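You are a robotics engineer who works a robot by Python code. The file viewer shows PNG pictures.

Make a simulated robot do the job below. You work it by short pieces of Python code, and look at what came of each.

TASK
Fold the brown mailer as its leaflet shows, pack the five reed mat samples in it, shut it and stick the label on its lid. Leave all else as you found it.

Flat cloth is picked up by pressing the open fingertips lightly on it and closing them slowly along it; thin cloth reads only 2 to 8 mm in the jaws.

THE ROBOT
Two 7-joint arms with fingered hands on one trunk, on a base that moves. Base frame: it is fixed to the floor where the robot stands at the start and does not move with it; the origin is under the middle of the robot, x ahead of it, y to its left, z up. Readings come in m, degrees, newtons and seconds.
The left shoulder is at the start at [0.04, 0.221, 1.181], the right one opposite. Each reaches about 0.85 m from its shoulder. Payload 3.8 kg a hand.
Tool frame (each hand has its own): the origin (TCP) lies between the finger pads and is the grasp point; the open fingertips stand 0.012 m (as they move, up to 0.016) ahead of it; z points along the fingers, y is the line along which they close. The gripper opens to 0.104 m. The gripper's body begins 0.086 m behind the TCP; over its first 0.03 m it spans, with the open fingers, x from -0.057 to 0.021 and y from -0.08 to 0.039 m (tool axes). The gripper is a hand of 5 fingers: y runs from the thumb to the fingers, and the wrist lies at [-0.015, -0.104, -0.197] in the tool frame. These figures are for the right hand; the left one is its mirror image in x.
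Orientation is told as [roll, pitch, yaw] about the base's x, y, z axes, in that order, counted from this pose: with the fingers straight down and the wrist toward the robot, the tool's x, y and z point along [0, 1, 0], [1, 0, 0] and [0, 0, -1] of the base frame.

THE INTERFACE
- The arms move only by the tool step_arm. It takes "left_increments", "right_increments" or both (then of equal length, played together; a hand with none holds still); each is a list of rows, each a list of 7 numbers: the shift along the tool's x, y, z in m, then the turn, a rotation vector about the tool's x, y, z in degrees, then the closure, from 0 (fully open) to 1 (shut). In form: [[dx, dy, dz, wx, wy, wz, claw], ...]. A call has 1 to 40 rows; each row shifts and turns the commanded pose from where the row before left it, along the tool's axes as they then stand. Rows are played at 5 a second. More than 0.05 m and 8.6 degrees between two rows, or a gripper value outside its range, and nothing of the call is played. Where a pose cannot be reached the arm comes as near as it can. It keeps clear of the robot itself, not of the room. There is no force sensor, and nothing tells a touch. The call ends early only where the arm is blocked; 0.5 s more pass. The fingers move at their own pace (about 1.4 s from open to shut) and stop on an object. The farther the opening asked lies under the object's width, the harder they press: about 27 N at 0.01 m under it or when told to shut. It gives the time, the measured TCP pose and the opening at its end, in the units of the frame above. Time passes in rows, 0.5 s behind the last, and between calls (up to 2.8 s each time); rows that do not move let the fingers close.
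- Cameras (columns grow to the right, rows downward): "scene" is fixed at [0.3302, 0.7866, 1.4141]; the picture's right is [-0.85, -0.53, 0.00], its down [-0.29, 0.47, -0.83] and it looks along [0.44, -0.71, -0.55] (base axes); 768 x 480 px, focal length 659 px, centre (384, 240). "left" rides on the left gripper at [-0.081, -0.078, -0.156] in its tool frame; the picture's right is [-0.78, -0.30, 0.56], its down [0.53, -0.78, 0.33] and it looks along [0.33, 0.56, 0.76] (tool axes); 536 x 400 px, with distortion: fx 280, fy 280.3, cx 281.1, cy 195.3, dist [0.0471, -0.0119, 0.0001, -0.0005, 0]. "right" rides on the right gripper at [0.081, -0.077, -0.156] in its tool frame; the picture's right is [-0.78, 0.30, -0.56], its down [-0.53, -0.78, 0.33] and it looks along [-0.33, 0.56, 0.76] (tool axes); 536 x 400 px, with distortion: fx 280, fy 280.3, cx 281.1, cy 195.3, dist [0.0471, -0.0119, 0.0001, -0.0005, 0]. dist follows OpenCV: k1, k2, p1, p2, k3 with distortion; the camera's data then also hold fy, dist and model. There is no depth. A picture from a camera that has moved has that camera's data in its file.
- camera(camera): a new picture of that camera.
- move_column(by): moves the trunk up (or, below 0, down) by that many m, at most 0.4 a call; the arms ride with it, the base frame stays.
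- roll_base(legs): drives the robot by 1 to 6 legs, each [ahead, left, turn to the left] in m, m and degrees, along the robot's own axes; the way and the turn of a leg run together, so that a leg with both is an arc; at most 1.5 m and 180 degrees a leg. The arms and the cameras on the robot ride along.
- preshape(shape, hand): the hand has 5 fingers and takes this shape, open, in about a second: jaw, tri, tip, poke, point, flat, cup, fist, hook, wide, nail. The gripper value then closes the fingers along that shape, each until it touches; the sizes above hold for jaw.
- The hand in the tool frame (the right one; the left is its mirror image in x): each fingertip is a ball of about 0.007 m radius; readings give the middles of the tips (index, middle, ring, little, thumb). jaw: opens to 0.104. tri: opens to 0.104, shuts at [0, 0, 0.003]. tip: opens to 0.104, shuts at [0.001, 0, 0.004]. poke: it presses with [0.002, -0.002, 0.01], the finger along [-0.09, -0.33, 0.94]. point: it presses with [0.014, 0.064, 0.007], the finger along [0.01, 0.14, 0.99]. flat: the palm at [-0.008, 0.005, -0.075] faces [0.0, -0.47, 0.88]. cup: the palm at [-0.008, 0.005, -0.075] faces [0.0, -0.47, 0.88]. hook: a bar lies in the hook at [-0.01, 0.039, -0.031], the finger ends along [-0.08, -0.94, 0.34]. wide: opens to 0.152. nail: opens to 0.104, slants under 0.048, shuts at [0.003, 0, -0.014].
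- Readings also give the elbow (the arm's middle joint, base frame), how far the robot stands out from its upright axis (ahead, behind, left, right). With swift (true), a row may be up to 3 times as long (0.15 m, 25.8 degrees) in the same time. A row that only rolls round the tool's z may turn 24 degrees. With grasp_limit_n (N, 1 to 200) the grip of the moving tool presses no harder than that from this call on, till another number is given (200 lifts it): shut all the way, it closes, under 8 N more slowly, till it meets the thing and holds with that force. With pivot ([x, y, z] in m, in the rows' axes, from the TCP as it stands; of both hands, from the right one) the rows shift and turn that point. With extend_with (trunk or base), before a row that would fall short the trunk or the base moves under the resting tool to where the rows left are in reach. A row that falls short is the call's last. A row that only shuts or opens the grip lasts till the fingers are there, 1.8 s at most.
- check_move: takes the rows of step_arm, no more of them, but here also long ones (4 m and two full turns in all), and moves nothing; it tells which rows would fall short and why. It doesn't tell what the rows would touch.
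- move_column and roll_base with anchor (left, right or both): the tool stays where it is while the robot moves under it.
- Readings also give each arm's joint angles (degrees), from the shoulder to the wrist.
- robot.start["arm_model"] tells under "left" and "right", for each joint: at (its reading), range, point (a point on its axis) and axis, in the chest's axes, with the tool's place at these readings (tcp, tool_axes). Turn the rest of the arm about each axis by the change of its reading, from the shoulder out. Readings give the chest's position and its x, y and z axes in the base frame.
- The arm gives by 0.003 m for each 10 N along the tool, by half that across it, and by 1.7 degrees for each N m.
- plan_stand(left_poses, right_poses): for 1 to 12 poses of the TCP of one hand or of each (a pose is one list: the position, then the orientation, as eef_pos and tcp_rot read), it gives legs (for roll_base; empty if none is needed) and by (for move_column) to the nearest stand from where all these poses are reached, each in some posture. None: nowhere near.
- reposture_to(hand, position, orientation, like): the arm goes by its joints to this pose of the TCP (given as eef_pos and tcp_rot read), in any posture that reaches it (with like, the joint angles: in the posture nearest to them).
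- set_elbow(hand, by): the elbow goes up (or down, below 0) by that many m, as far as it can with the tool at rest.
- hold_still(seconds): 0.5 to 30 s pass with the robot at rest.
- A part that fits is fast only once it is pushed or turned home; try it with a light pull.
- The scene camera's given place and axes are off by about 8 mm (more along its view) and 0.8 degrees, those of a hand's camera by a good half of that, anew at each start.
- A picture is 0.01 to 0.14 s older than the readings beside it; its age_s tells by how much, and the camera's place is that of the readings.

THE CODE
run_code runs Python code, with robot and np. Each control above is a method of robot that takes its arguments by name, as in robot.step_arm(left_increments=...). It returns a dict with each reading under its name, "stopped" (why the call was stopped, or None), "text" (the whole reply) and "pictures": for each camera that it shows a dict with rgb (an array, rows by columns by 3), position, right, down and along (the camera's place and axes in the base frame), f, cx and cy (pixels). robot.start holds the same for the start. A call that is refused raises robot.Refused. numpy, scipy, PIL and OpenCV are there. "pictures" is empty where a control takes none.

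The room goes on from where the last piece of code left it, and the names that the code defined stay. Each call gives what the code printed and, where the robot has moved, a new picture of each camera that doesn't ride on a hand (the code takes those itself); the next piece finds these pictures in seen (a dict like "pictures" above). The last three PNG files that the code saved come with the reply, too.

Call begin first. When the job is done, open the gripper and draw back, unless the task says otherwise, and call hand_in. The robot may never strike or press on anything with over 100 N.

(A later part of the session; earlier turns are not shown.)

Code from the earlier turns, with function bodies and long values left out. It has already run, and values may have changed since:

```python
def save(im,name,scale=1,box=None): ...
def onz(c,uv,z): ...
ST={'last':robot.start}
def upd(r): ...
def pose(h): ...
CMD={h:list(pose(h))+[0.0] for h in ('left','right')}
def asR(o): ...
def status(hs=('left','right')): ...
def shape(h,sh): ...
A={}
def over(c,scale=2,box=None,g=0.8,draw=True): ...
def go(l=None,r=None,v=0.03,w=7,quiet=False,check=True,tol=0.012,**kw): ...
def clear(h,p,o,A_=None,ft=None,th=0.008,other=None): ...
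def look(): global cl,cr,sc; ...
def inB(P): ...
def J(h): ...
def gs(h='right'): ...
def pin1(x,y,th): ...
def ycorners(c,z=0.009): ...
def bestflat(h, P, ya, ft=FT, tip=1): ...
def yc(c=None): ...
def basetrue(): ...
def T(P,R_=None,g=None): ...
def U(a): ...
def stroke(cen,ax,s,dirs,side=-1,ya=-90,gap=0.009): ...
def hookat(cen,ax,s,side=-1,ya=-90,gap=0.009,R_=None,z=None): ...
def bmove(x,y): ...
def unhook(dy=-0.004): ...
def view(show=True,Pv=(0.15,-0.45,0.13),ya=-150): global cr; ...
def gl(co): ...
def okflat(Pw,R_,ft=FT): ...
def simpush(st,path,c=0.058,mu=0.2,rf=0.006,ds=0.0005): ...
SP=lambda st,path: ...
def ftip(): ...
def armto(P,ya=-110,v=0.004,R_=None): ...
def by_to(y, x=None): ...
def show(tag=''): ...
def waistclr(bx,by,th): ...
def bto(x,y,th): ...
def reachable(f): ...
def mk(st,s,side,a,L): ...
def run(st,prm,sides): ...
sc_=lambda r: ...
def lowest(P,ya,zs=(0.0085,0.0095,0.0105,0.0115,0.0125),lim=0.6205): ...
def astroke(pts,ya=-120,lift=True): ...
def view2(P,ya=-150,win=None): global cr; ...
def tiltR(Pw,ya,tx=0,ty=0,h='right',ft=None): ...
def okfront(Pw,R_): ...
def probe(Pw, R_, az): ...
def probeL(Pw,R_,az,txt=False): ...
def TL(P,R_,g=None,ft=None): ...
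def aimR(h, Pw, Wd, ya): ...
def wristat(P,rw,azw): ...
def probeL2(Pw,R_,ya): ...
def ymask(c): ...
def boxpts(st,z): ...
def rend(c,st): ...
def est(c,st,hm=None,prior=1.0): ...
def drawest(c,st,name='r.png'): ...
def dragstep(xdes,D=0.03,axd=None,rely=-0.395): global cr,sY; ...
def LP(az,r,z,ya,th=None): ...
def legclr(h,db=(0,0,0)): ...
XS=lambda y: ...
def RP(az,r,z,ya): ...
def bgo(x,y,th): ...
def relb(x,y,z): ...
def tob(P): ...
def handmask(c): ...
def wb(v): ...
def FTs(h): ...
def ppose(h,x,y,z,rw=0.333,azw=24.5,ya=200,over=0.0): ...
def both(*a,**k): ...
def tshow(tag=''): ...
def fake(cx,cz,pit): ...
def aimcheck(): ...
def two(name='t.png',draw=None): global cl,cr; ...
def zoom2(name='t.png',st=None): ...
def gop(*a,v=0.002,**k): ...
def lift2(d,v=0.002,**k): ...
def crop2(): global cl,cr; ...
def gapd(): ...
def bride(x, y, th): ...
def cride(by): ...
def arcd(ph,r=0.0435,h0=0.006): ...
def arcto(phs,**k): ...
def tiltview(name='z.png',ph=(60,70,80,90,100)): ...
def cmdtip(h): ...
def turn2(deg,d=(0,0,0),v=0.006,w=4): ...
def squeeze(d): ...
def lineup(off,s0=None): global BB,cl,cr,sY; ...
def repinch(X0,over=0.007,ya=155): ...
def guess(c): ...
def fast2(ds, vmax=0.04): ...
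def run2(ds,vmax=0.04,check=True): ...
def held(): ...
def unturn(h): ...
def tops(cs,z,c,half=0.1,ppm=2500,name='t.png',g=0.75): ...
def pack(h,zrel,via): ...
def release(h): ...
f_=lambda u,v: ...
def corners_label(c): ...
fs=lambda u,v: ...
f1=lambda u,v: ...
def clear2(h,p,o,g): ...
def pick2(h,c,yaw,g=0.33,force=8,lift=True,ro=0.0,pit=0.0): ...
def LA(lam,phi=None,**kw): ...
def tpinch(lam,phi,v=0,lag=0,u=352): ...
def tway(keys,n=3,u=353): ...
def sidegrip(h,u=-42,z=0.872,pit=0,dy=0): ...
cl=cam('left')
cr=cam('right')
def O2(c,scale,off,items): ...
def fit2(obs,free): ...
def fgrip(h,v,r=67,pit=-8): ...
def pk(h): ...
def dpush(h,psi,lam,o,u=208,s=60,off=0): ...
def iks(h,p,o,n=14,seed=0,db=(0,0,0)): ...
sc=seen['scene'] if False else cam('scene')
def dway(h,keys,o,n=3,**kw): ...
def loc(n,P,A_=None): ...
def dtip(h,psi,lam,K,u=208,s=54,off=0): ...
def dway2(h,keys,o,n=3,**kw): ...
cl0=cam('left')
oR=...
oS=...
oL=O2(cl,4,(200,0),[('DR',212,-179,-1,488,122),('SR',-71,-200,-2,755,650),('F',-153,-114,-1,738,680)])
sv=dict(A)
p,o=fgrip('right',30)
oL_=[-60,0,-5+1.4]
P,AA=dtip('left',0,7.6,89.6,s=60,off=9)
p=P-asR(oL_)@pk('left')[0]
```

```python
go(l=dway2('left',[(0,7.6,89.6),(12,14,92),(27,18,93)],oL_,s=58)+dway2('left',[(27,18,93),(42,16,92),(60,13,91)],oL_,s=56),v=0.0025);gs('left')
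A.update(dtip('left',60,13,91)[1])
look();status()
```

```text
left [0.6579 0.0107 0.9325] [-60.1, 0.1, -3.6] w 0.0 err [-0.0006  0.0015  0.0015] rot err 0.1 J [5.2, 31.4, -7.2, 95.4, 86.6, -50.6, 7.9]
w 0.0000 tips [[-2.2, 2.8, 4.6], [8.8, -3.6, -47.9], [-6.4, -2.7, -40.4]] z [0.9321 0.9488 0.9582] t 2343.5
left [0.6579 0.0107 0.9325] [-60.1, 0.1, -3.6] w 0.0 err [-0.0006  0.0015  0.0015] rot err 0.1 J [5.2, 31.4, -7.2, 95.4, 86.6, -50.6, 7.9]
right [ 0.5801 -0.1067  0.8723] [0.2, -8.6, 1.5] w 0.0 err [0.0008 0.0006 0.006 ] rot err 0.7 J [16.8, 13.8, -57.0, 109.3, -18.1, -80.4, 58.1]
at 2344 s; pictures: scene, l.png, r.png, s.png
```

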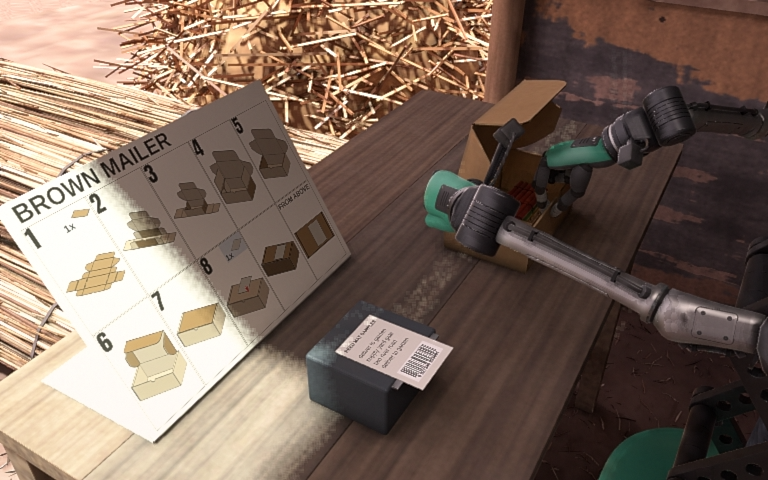

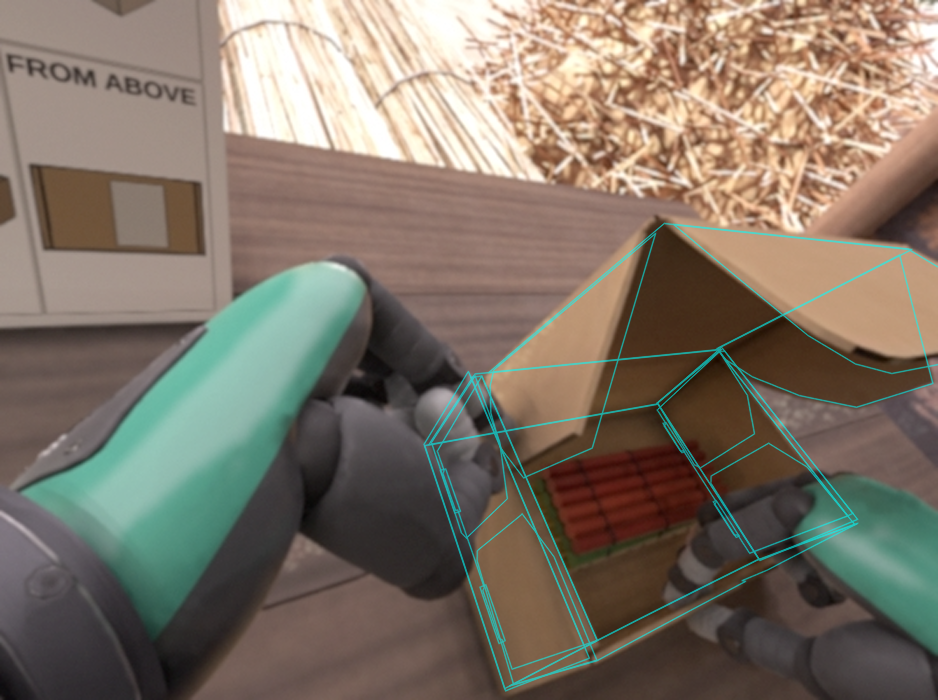

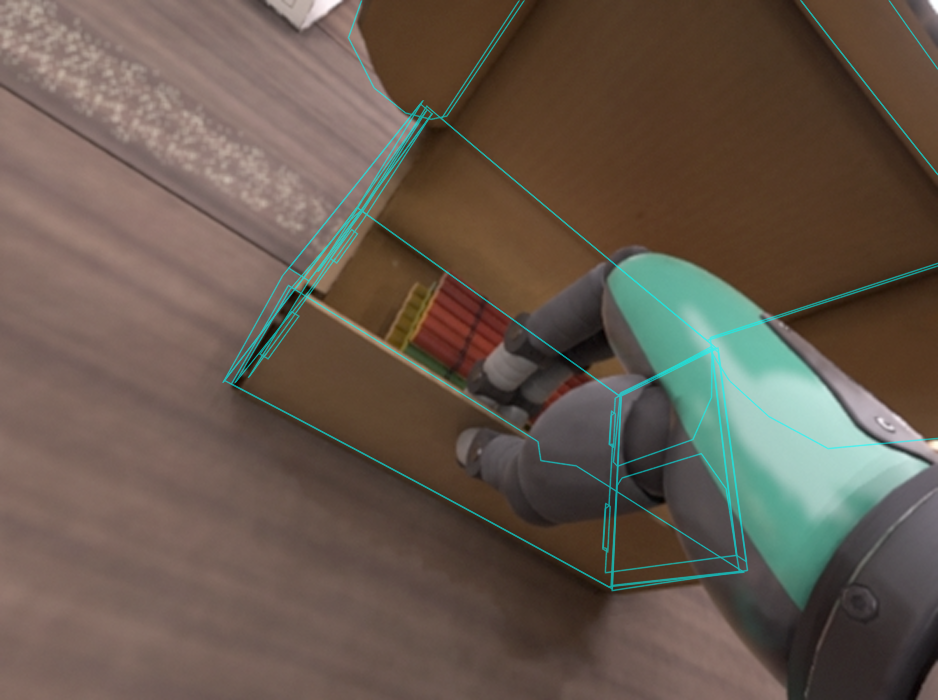

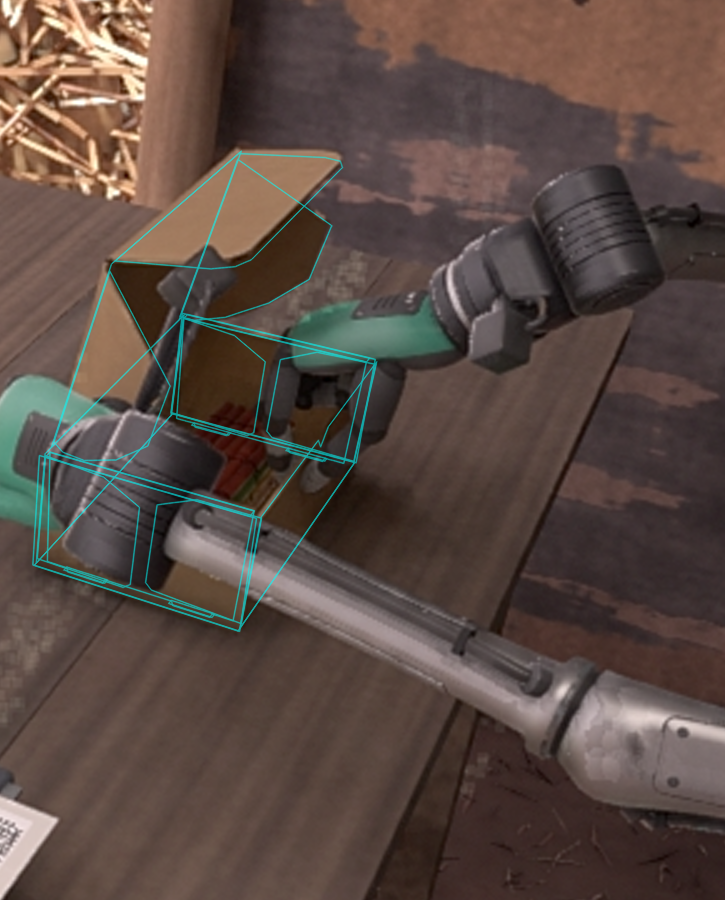

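```python
go(l=dway2('left',[(60,13,91),(76,11,91),(93,9,90)],oL_,s=56),v=0.0025);gs('left')
upd(robot.hold_still(seconds=8))
A.update(dtip('left',91,9,90)[1])
look();status()
```

```text
left [ 0.6512 -0.0201  0.9343] [-60.1, 0.0, -3.6] w 0.0 err [-0.0002  0.0006  0.0015] rot err 0.1 J [4.3, 30.1, -9.8, 98.9, 82.1, -48.0, 12.1]
w 0.0000 tips [[-2.5, 1.3, 4.1], [8.8, -3.6, -47.9], [-6.4, -2.7, -40.4]] z [0.9344 0.9505 0.96  ] t 2347.2
left [ 0.6511 -0.0198  0.9342] [-60.1, -0.1, -3.5] w 0.0 err [-0.0003  0.0009  0.0014] rot err 0.2 J [4.2, 30.1, -9.7, 99.0, 82.1, -48.0, 12.1]
right [ 0.5801 -0.1068  0.8722] [0.2, -8.7, 1.7] w 0.0 err [0.0008 0.0005 0.0059] rot err 0.8 J [16.8, 13.8, -57.1, 109.3, -18.1, -80.4, 58.1]
at 2355 s; pictures: scene, l.png, r.png, s.png
```

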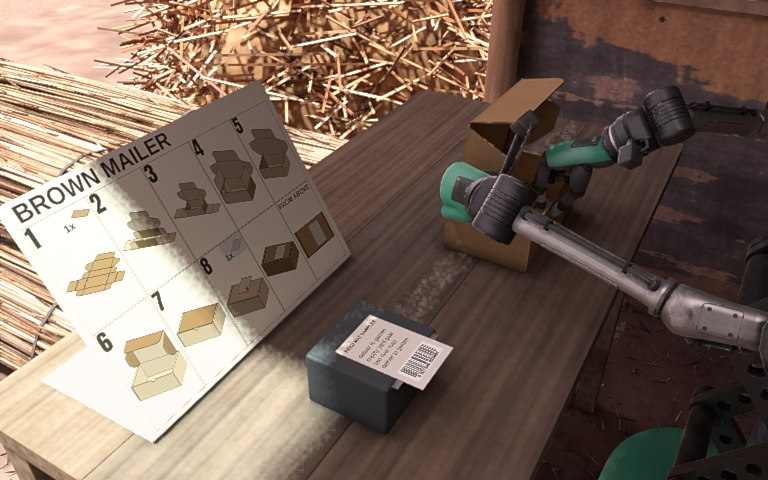

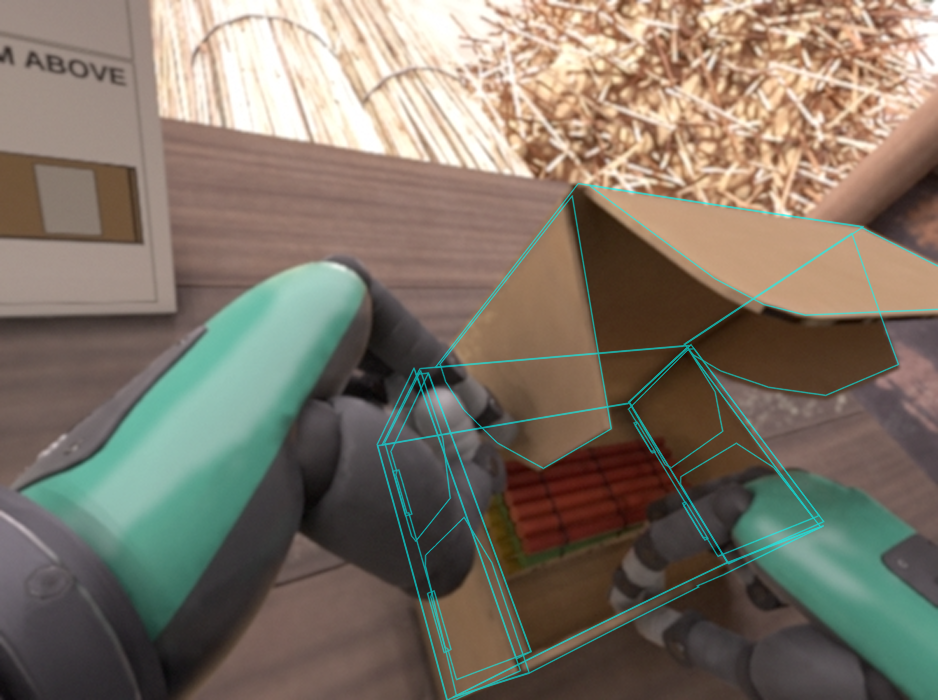

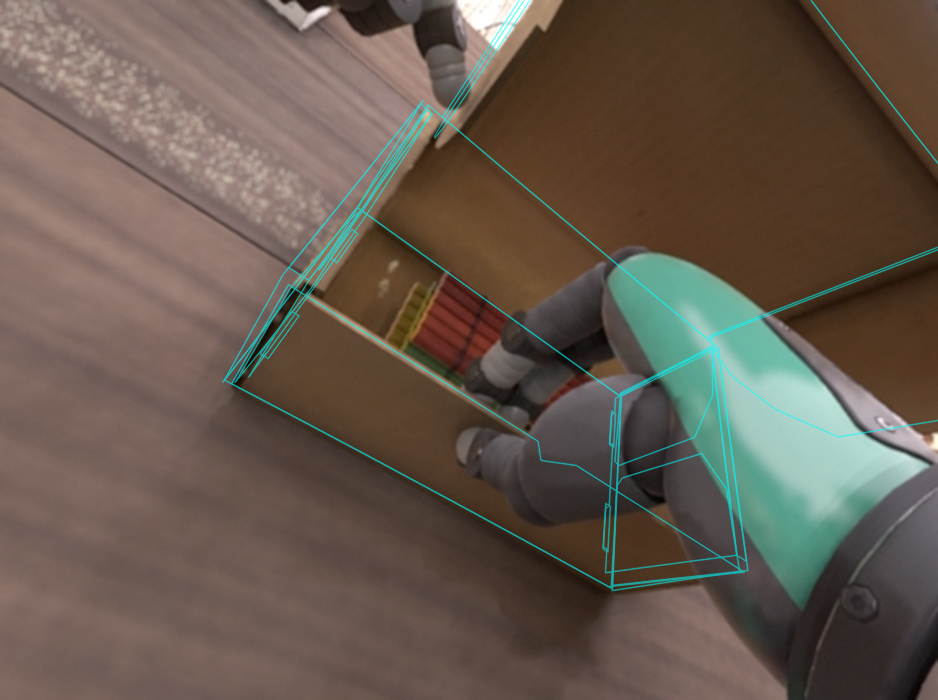

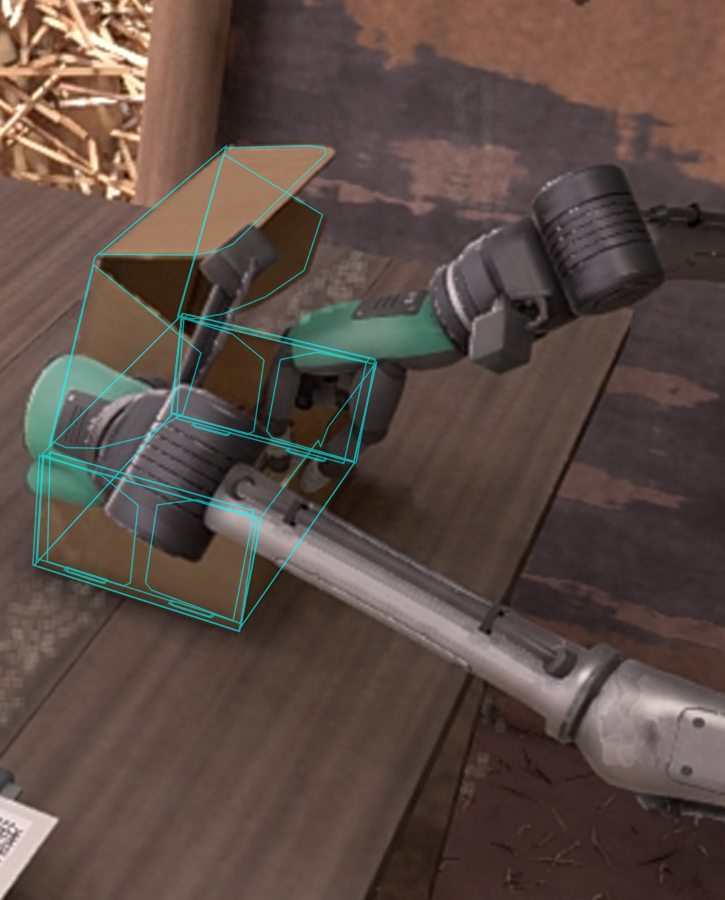

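```python
p=CMD['left'][0]
go(l=[(p+[0.004,0.03,0],None,None)],v=0.004,quiet=True)
go(l=[(p+[-0.01,0.06,0.01],None,None)],v=0.012,quiet=True)
A['DL']=72
go(r=[(CMD['right'][0]+[0,0,0.006],None,None)],quiet=True);go(r=[(None,None,0.7)],quiet=True)
go(r=[(CMD['right'][0]+[-0.012,0,0.045],None,None)],v=0.012,quiet=True)
go(r=[([0.53,-0.16,0.925],None,None),([0.56,-0.33,0.95],[5,0,5],None),([0.63,-0.39,0.97],[25,0,5],None),([0.64,-0.37,0.96],[60,0,5],None)])
shape('right','poke')
go(r=[([0.645,-0.315,0.945],[60,0,6],None)],v=0.015)
look()
```

```text
right [ 0.6409 -0.3703  0.961 ] [59.9, -0.2, 5.2] w 0.031 err [ 0.0009 -0.0003  0.001 ] rot err 0.3 J [1.4, 42.9, -0.7, 94.9, 101.8, -55.3, 1.7]
right [ 0.6451 -0.3135  0.9442] [59.9, 0.0, 6.3] w 0.0 err [ 0.0001  0.0015 -0.0008] rot err 0.3 J [4.4, 38.9, -7.6, 96.3, 95.7, -51.1, 4.9]
at 2369 s; pictures: scene, l.png, r.png, s.png
```

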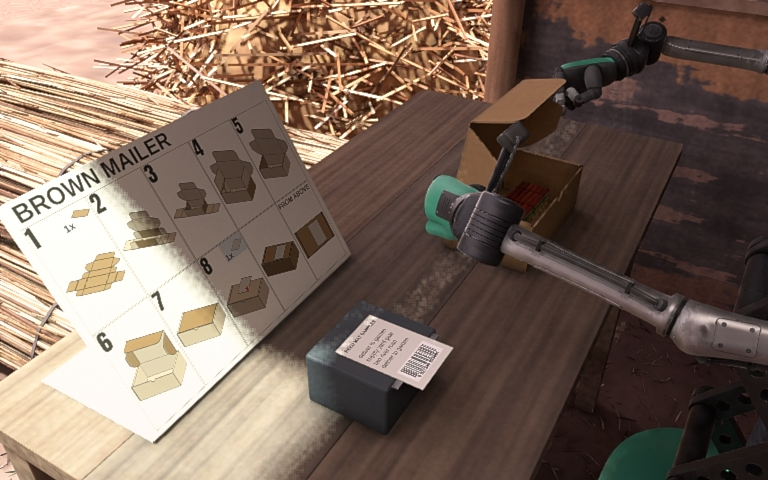

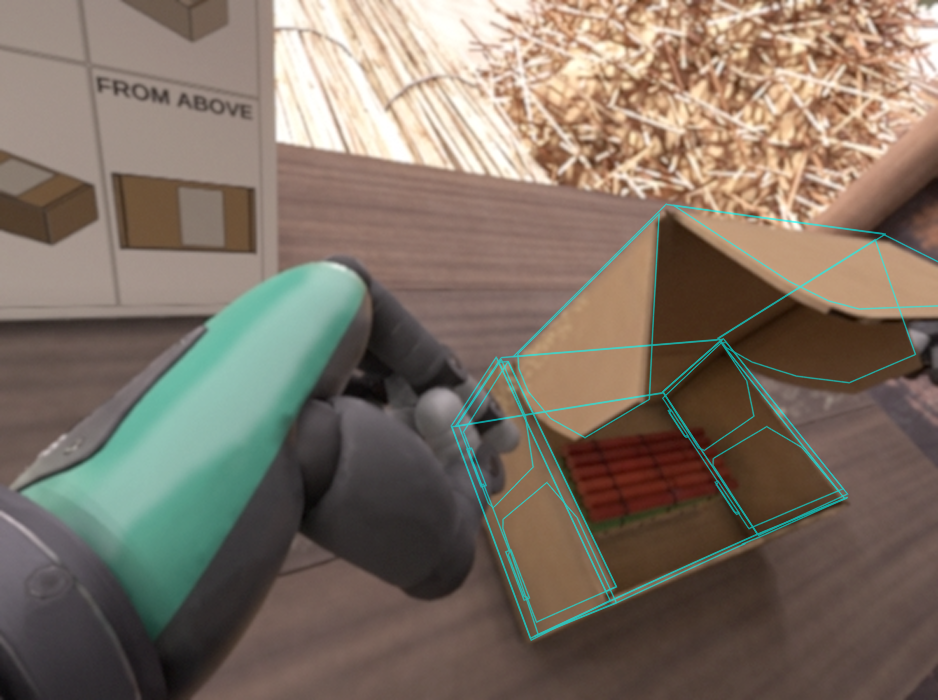

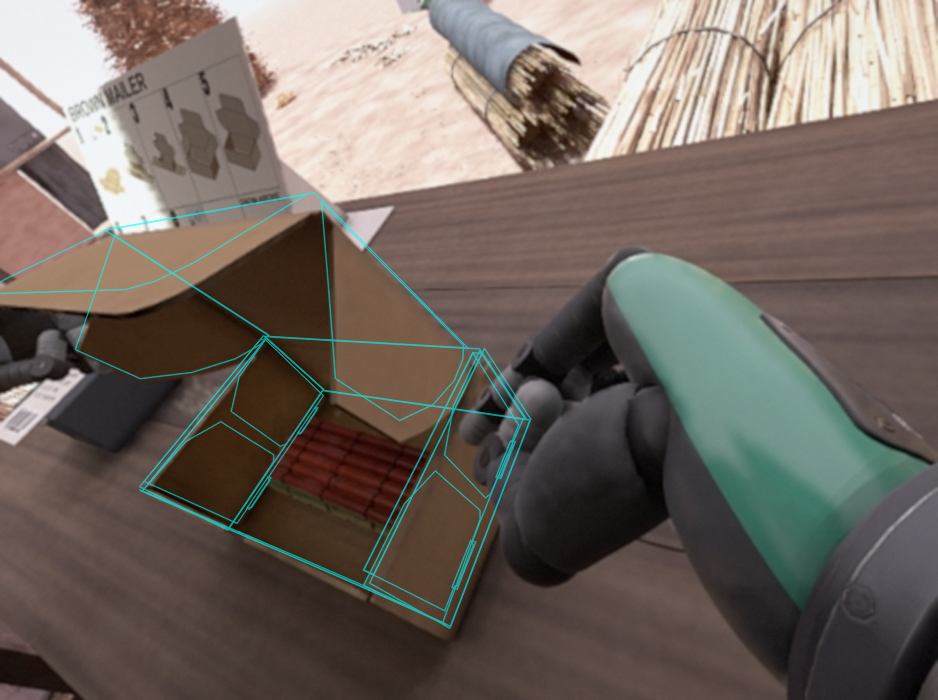

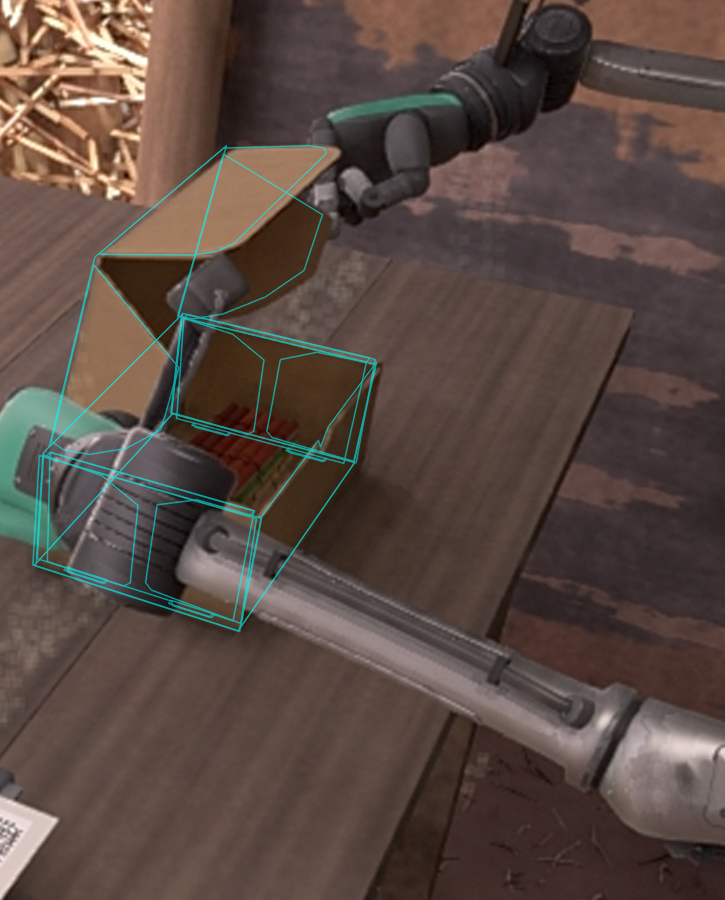

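```python
clL=cl
save(over(cr,4,(0,105,320,380),g=0.5,draw=False),'r.png');save(over(cl,4,(250,105,536,380),g=0.5,draw=False),'l.png')
```

```text
at 2369 s; pictures: r.png, l.png
```

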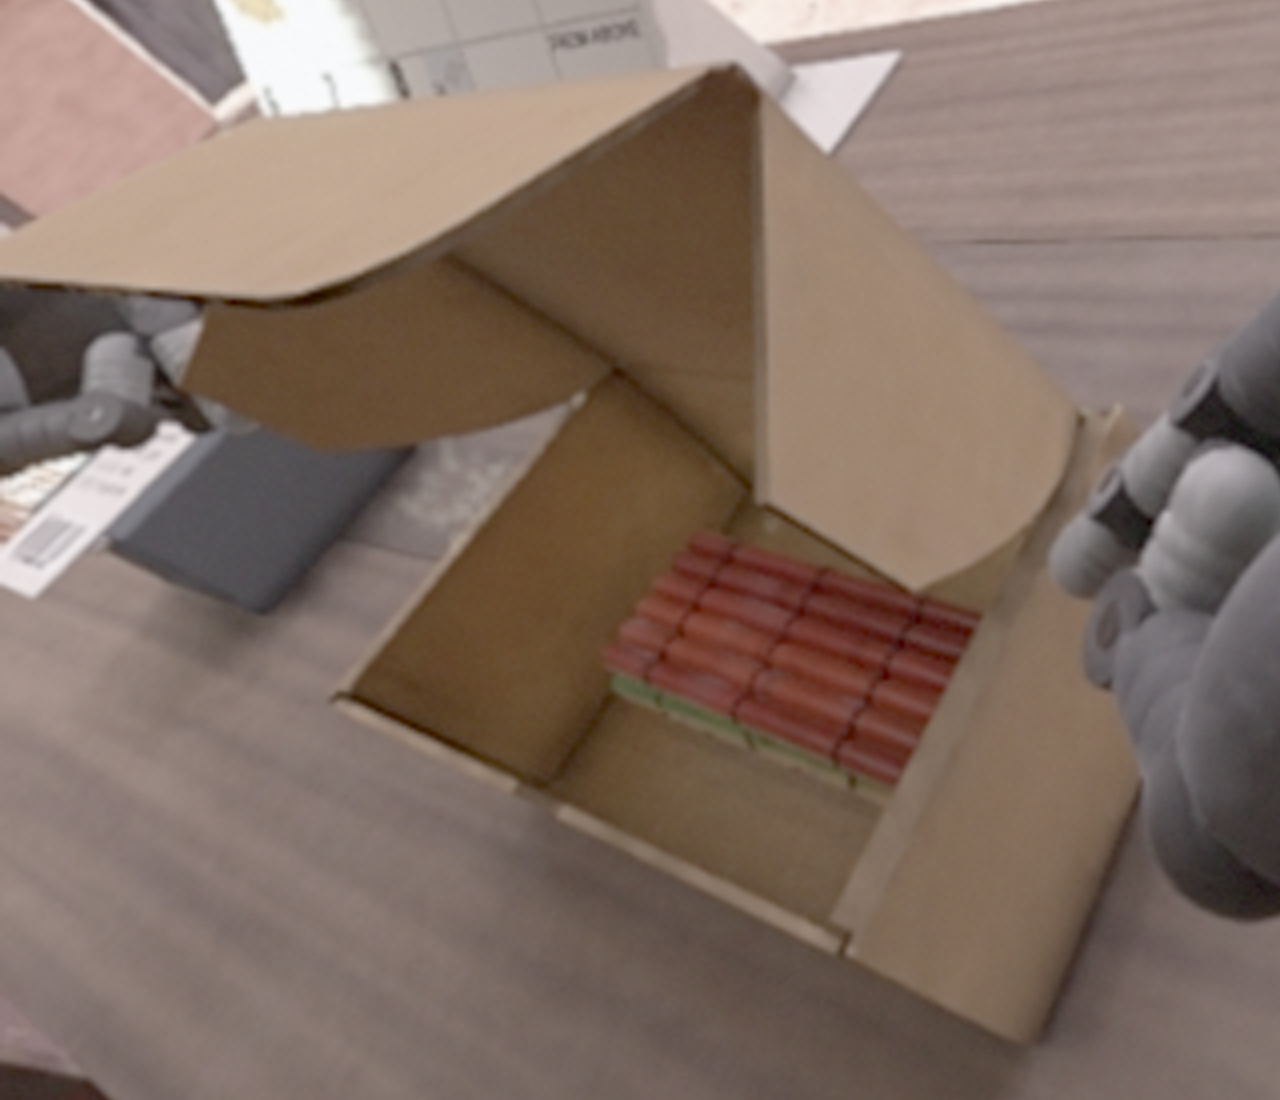

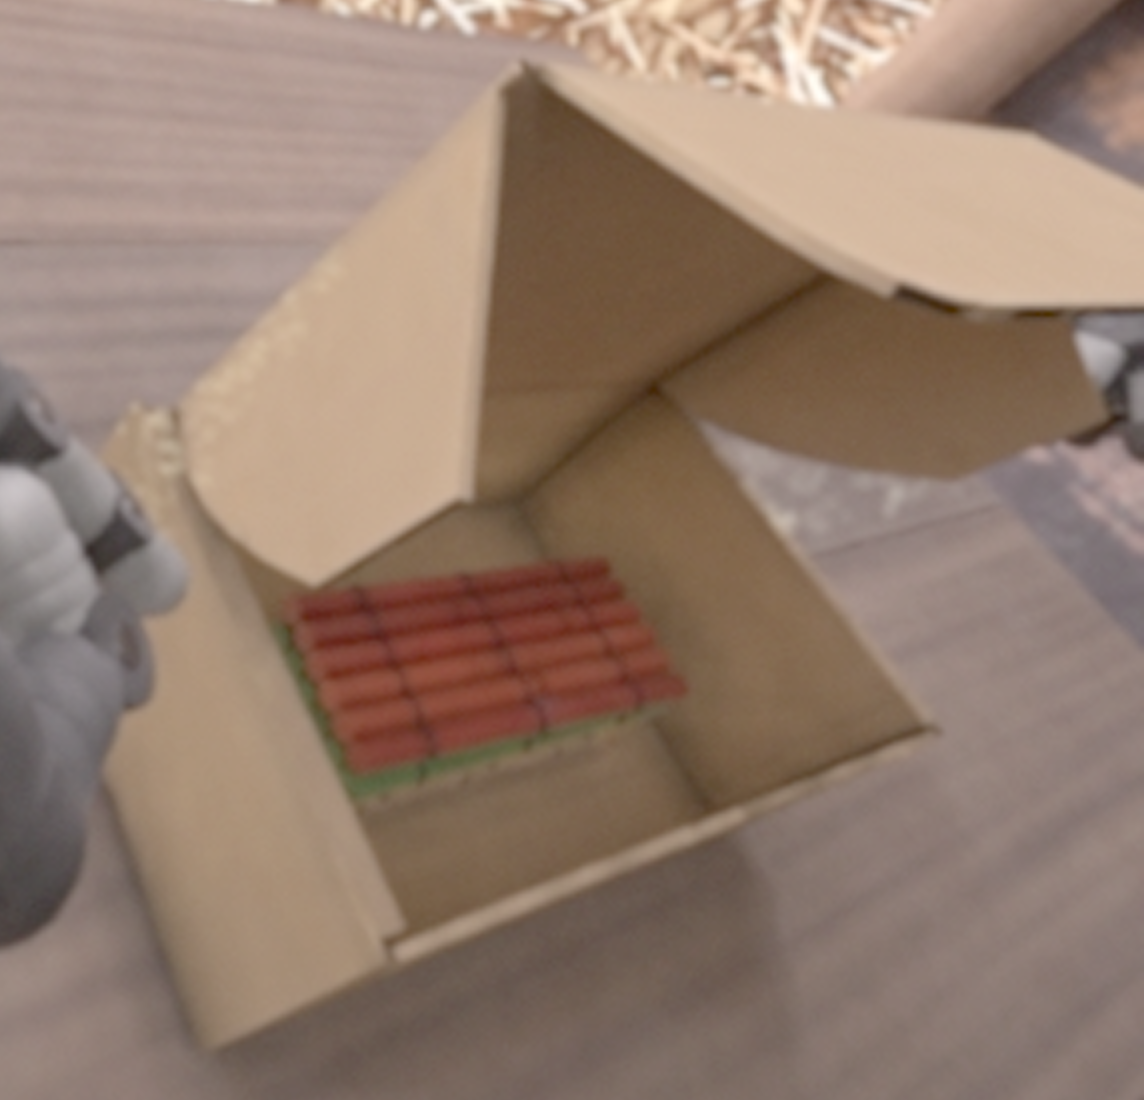

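```python
oR=O2(cr,4,(0,105),[('lid',288.5,-105,-1,735,66),('DR',255,-179,-1,762,502),('DR',212,-179,-1,918,590),('DL',255,179,0,180,385),('DL',212,179,0,322,452),('SR',-71,-117,-2,1030,1048),('SR',-71,-200,-2,850,950),('SR',71,-200,-2,1118,408),('F',-153,-114,-1,838,948),('F',-153,114,-1,337,703),('tuck',359,-94,-1,325,295)])
oL=O2(cl,4,(250,105),[('lid',288.5,105,-1,524,63),('DL',255,179,-1,465,498),('DL',212,179,-1,315,585),('DR',255,-179,0,1110,418),('DR',212,-179,0,955,480),('SL',-71,117,-2,210,1055),('SL',-71,200,-2,385,962),('SL',71,200,-2,135,405),('F',-153,114,-1,397,955),('F',-153,-114,-1,937,733),('tuck',359,94,-1,895,292),('lid',288.5,-100,-2,1028,130)])
r_=fit2(oR+oL,['x','y','yaw','K','F','lid','tuck','DR','DL']);print(r_.round(1).T)
def pxy(c,scale,off,p): return ((p[0]+0.5)/scale-0.5+off[0],(p[1]+0.5)/scale-0.5+off[1])
for p in [(605,662),(695,533)]: print('R',inB(onz(cr,pxy(cr,4,(0,105),p),0.856)))
for p in [(690,690),(605,560),(355,775),(288,600)]: print('L',inB(onz(cl,pxy(cl,4,(250,105),p),0.856)))
```

```text
{'x': 64.86, 'y': -13.74, 'yaw': -0.23, 'K': 88.78, 'F': 90.18, 'lid': 12.21, 'tuck': 69.84, 'DR': 69.12, 'DL': 69.31} lam 11.0 res [8.4 1.5 2.8 0.7 1.8 2.3 4.6 2.6 5.7 4.2 2.3 4.  1.5 0.9 0.5 0.7 1.6 1.  2.3 2.4 3.  4.1 3.4]
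[[-7.5 -0.  -0.7 -0.7  1.2 -2.3 -4.5 -0.9 -5.5 -3.8  1.   4.  -0.5  0.6 -0.1 -0.3 -0.5  0.8  1.4  2.1  3.   1.3  3.2]
 [-3.9 -1.5 -2.7  0.2 -1.3  0.6  0.8 -2.4 -1.2 -1.9 -2.1 -0.4  1.4 -0.7  0.5 -0.6 -1.5 -0.7 -1.9 -1.1 -0.1  3.9  1.1]]
R [-28.6  46.5  51.7]
R [19.8 46.9 51.7]
L [-33.  -60.2  51.7]
L [ 14.3 -60.6  51.7]
L [-29.8  80.7  51.7]
L [19.8 75.9 51.7]
at 2369 s; pictures: none, as the robot has not moved
```

```python
oR_=[60,0,5];oL_=[-60,0,-5]
PKS={'right':np.array([0.002,0.003,0.0036]),'left':np.array([-0.0025,0.002,0.004])}
def sq(psi,lam,K,u=236,s=40,off=0):
    out={}
    for h,o in (('left',oL_),('right',oR_)):
        P,AA=dtip(h,psi,lam,K,u=u,s=s,off=off);out[h]=(P-asR(o)@PKS[h],o,None)
    return out
def sqgo(keys,n=3,v=0.003,**kw):
    L,R_=[],[]
    for a_,b_ in zip(keys[:-1],keys[1:]):
        for t in np.linspace(0,1,n+1)[1:]:
            d=sq(*(np.array(a_)*(1-t)+np.array(b_)*t),**kw);L.append(d['left']);R_.append(d['right'])
    go(l=L,r=R_,v=v)
for k in [(69,11,89),(95,11,89),(95,25,91),(95,42,91)]:
    d=sq(*k);AA=dict(A,K=k[2],lid=90+k[1]-k[2],DL=k[0],DR=k[0])
    print(k,d['right'][0].round(3),clear('right',*d['right'][:2],AA,th=0.025),'|',clear('left',*d['left'][:2],AA,th=0.025))
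d=sq(69,11,89,off=6)
go(l=[d['left']],r=[d['right']],v=0.012)
sqgo([(69,11,89),(95,11,89)],v=0.002);gs('left');gs('right')
A.update(DL=92,DR=92)
look()
```

```text
(69, 11, 89) [ 0.668 -0.269  0.962] index3/DR:0 index2/DR:14 thumb2/DR:18 thumb3/DR:18 | index3/DL:2 index2/DL:15 thumb2/DL:17 thumb3/DL:17
(95, 11, 89) [ 0.661 -0.251  0.961] index3/DR:1 index2/DR:7 index2/lid:19 index3/lid:20 index1/DR:24 | index3/DL:2 index2/DL:8 index2/lid:19 index3/lid:20 index1/DL:25
(95, 25, 91) [ 0.642 -0.251  0.945] index3/DR:1 index2/DR:7 index2/lid:18 index3/lid:20 index1/DR:24 index1/lid:25 | index3/DL:2 index2/DL:8 index2/lid:18 index3/lid:19 index1/DL:25
(95, 42, 91) [ 0.629 -0.251  0.922] index3/DR:1 index2/DR:7 index2/lid:18 index3/lid:20 index1/DR:24 index1/lid:25 | index3/DL:2 index2/DL:8 index2/lid:19 index3/lid:20 index1/DL:25
left [0.6728 0.0008 0.9631] [-60.1, 0.1, -4.5] w 0.0 err [0.0008 0.0013 0.0005] rot err 0.5 J [9.8, 32.2, -8.8, 96.5, 84.8, -52.5, 13.3]
right [ 0.6713 -0.2736  0.964 ] [59.9, 0.1, 5.4] w 0.0 err [0.0014 0.0005 0.0012] rot err 0.4 J [11.0, 36.5, -13.5, 96.9, 88.3, -48.6, 13.7]
left [ 0.6635 -0.0217  0.96  ] [-60.1, 0.1, -5.0] w 0.0 err [ 0.0002  0.0016 -0.0009] rot err 0.1 J [8.7, 31.2, -10.6, 99.2, 82.1, -50.9, 15.6]
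right [ 0.6628 -0.2516  0.9619] [59.9, 0.1, 5.4] w 0.0 err [ 0.0015 -0.0004  0.0008] rot err 0.4 J [9.8, 35.8, -15.2, 99.9, 84.8, -46.4, 17.0]
w 0.0000 tips [[-1.2, 0.7, 2.8], [8.8, -3.6, -47.9], [-6.4, -2.7, -40.4]] z [0.9596 0.9763 0.9857] t 2373.8
w 0.0000 tips [[1.6, 0.9, 2.8], [-9.0, -3.6, -47.1], [5.5, -1.5, -41.1]] z [0.9619 0.9777 0.9873] t 2373.8
at 2374 s; pictures: scene, l.png, r.png, s.png
```

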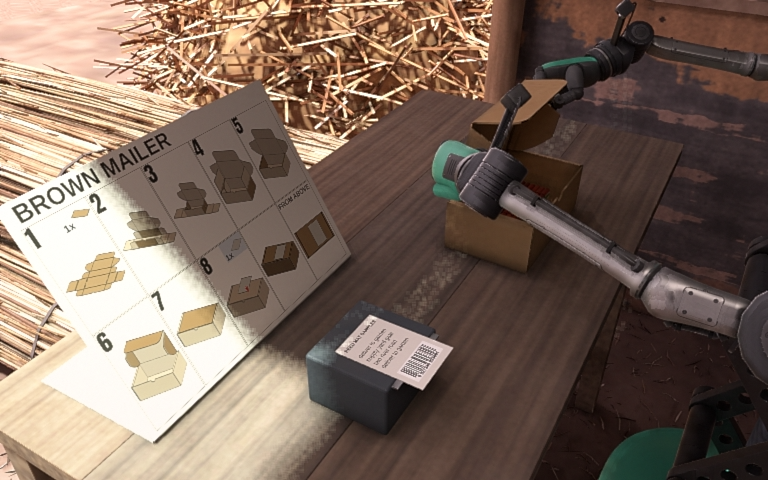

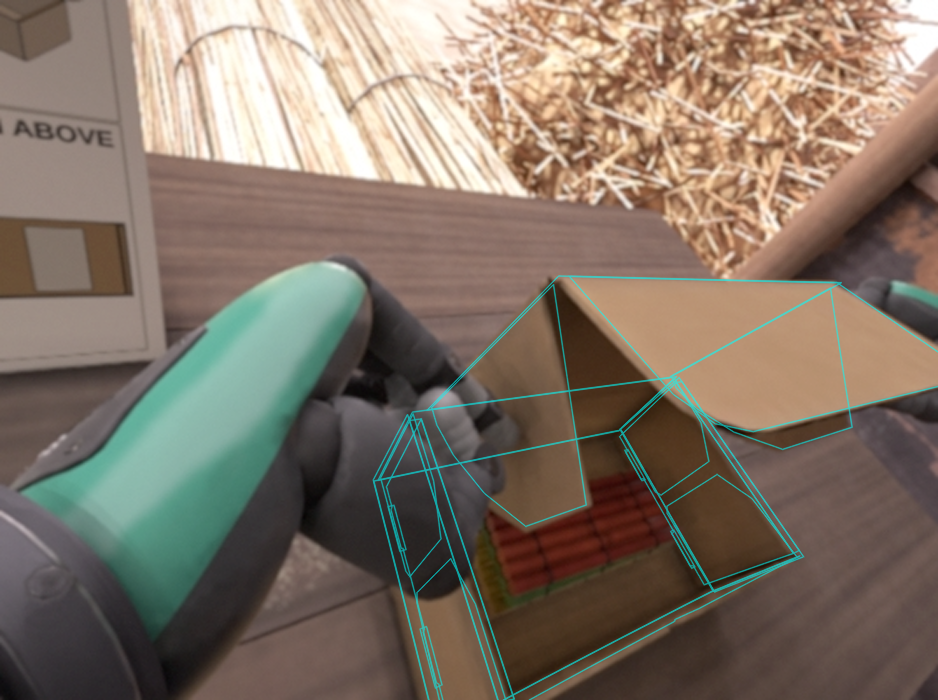

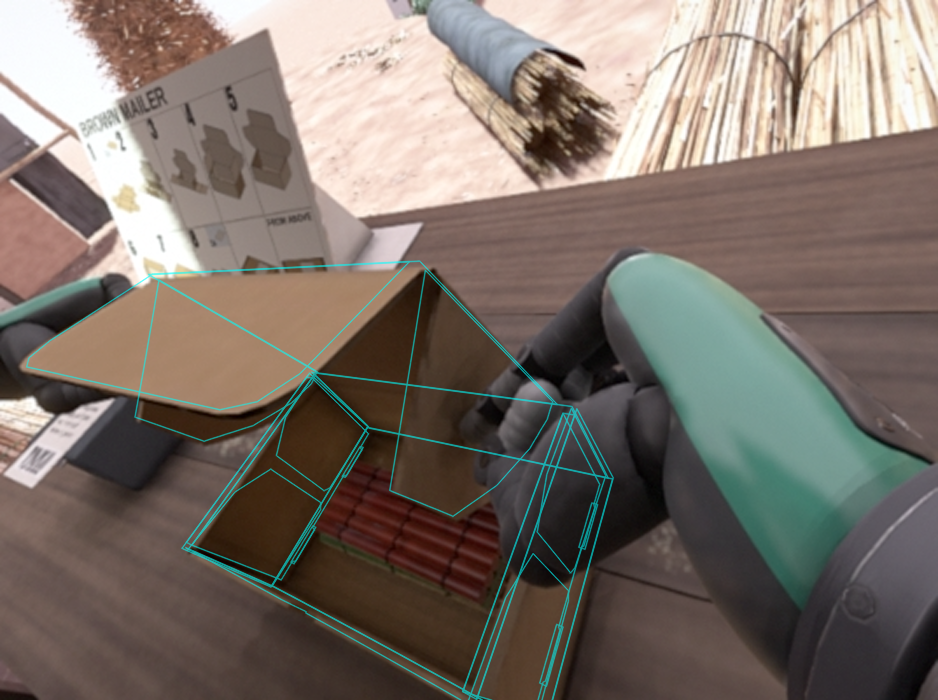

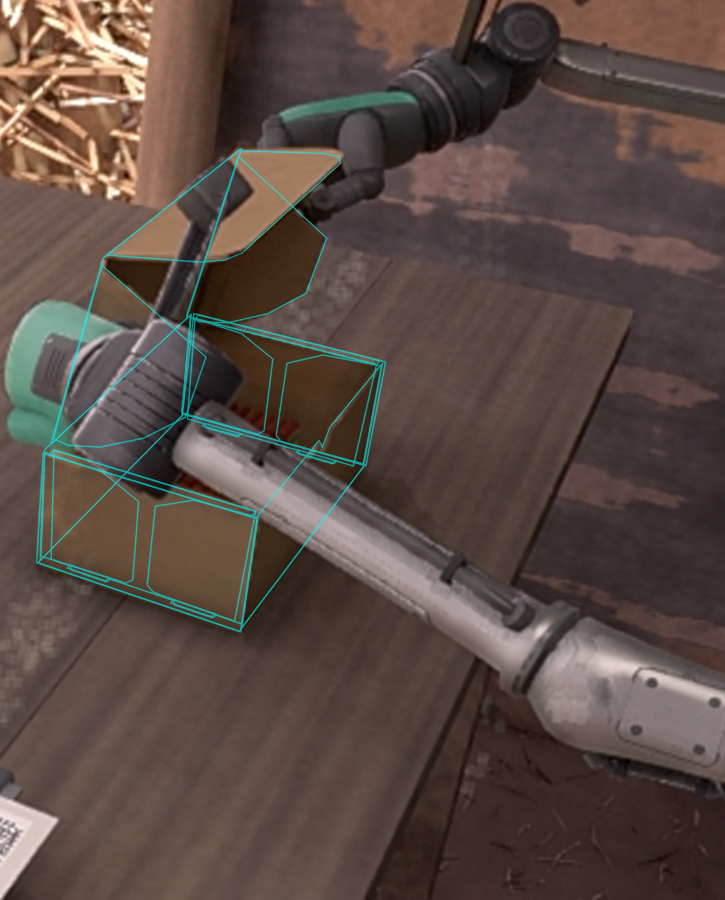

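```python
sqgo([(95,11,89),(94.5,20,90),(94,30,91)],v=0.002);gs('left');gs('right')
A.update(K=91,lid=90+28-91)
look()
```

```text
left [ 0.6382 -0.0217  0.9389] [-60.1, 0.1, -5.1] w 0.0 err [-0.0014  0.0008  0.0001] rot err 0.2 J [2.9, 31.4, -9.4, 101.4, 83.0, -48.9, 12.5]
right [ 0.6382 -0.2525  0.9382] [59.9, 0.1, 5.4] w 0.0 err [ 0.0005 -0.0006 -0.0009] rot err 0.4 J [4.0, 36.1, -14.1, 102.1, 85.8, -44.1, 13.8]
w 0.0000 tips [[-2.0, 3.3, 3.7], [8.8, -3.6, -47.9], [-6.4, -2.7, -40.4]] z [0.9388 0.9552 0.9646] t 2377.8
w 0.0000 tips [[1.8, 0.0, 3.6], [-9.0, -3.6, -47.1], [5.5, -1.5, -41.1]] z [0.938  0.954  0.9636] t 2377.8
at 2378 s; pictures: scene, l.png, r.png, s.png
```

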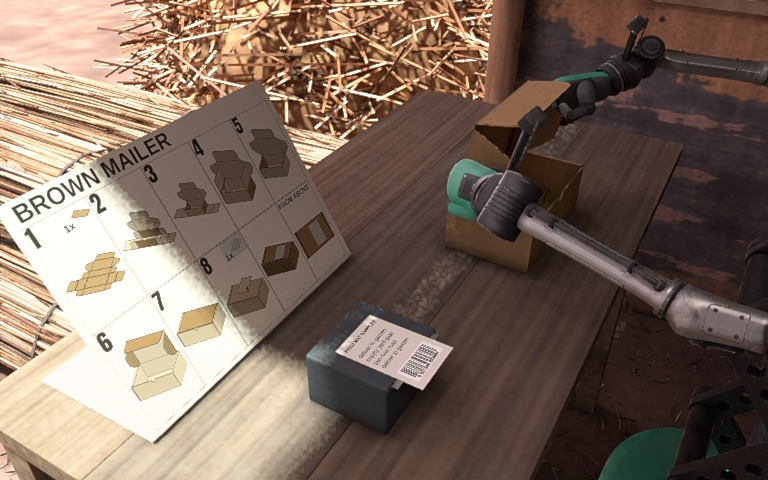

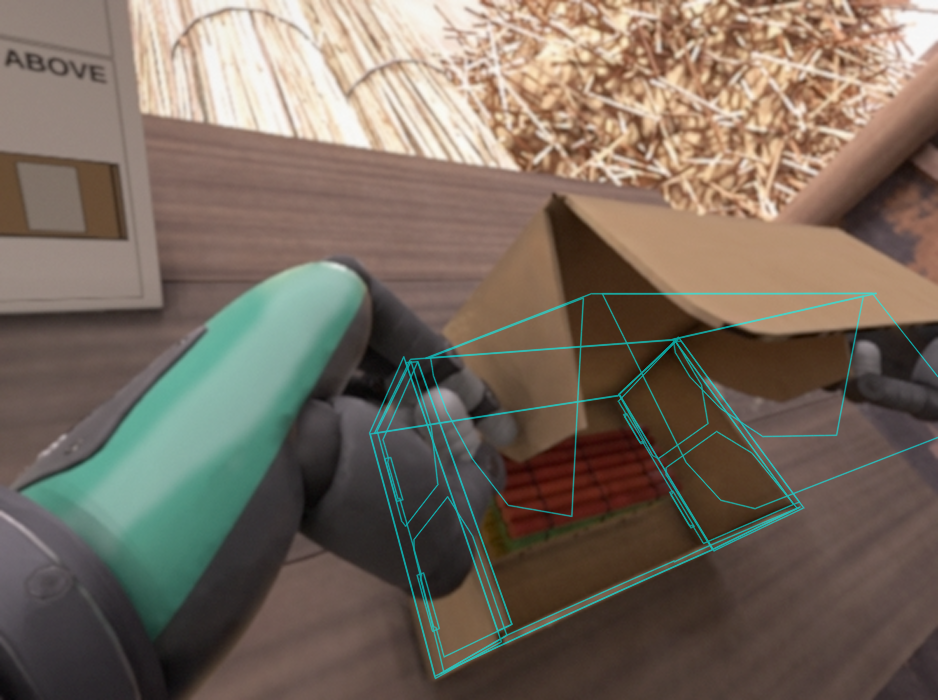

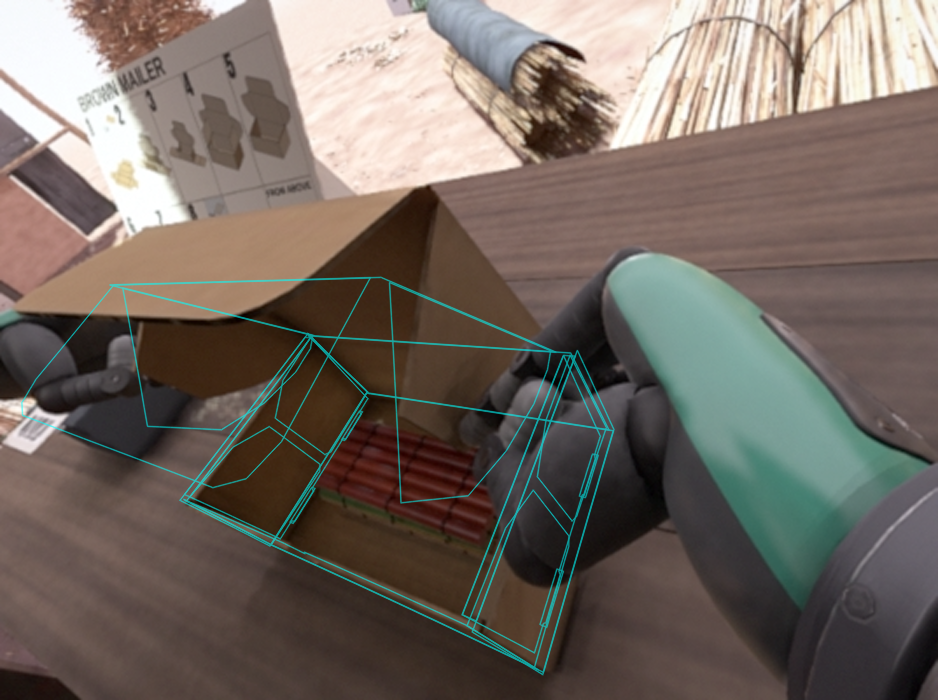

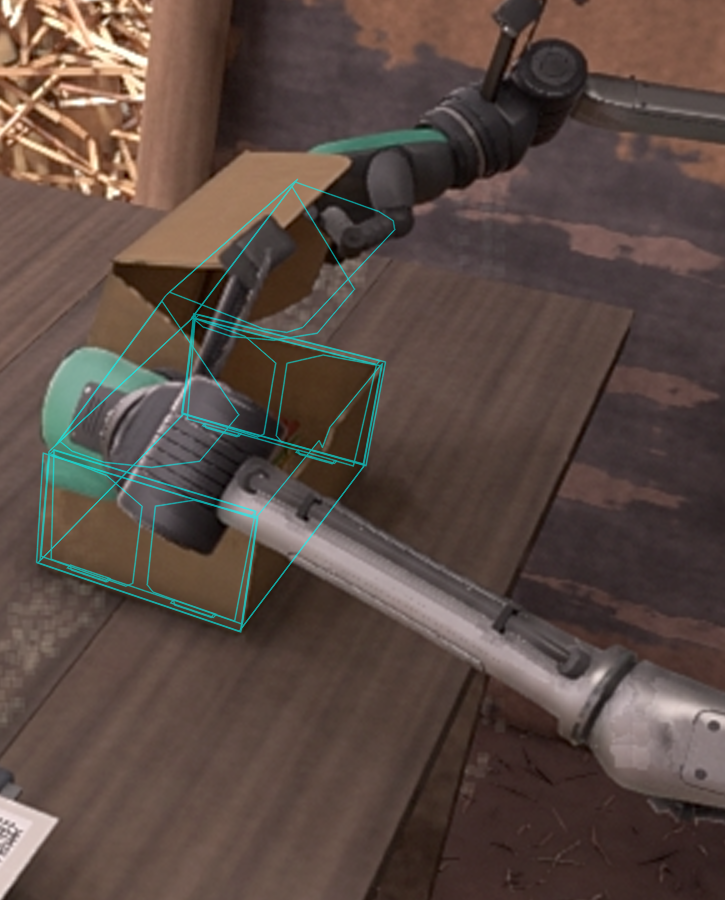

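```python
go(l=[(CMD['left'][0]+[0.004,0.035,0],None,None)],r=[(CMD['right'][0]+[0.004,-0.035,0],None,None)],v=0.004,quiet=True)
go(l=[([0.645,0.04,0.945],None,None)],r=[([0.645,-0.315,0.945],None,None)],v=0.012)
A.update(K=90,lid=13,DL=72,DR=72)
look()
save(over(cr,4,(0,105,320,380),g=0.5,draw=False),'r.png');save(over(cl,4,(250,105,536,380),g=0.5,draw=False),'l.png')
```

```text
left [0.6435 0.0398 0.9452] [-60.1, 0.1, -5.1] w 0.0 err [-0.0015 -0.0002  0.0002] rot err 0.2 J [2.6, 34.8, -3.0, 97.0, 91.6, -54.4, 5.7]
right [ 0.6456 -0.3154  0.9447] [59.9, 0.1, 5.4] w 0.0 err [ 0.0006 -0.0004 -0.0003] rot err 0.4 J [3.5, 39.2, -7.2, 97.2, 95.2, -50.2, 5.9]
at 2382 s; pictures: scene, s.png, r.png, l.png
```

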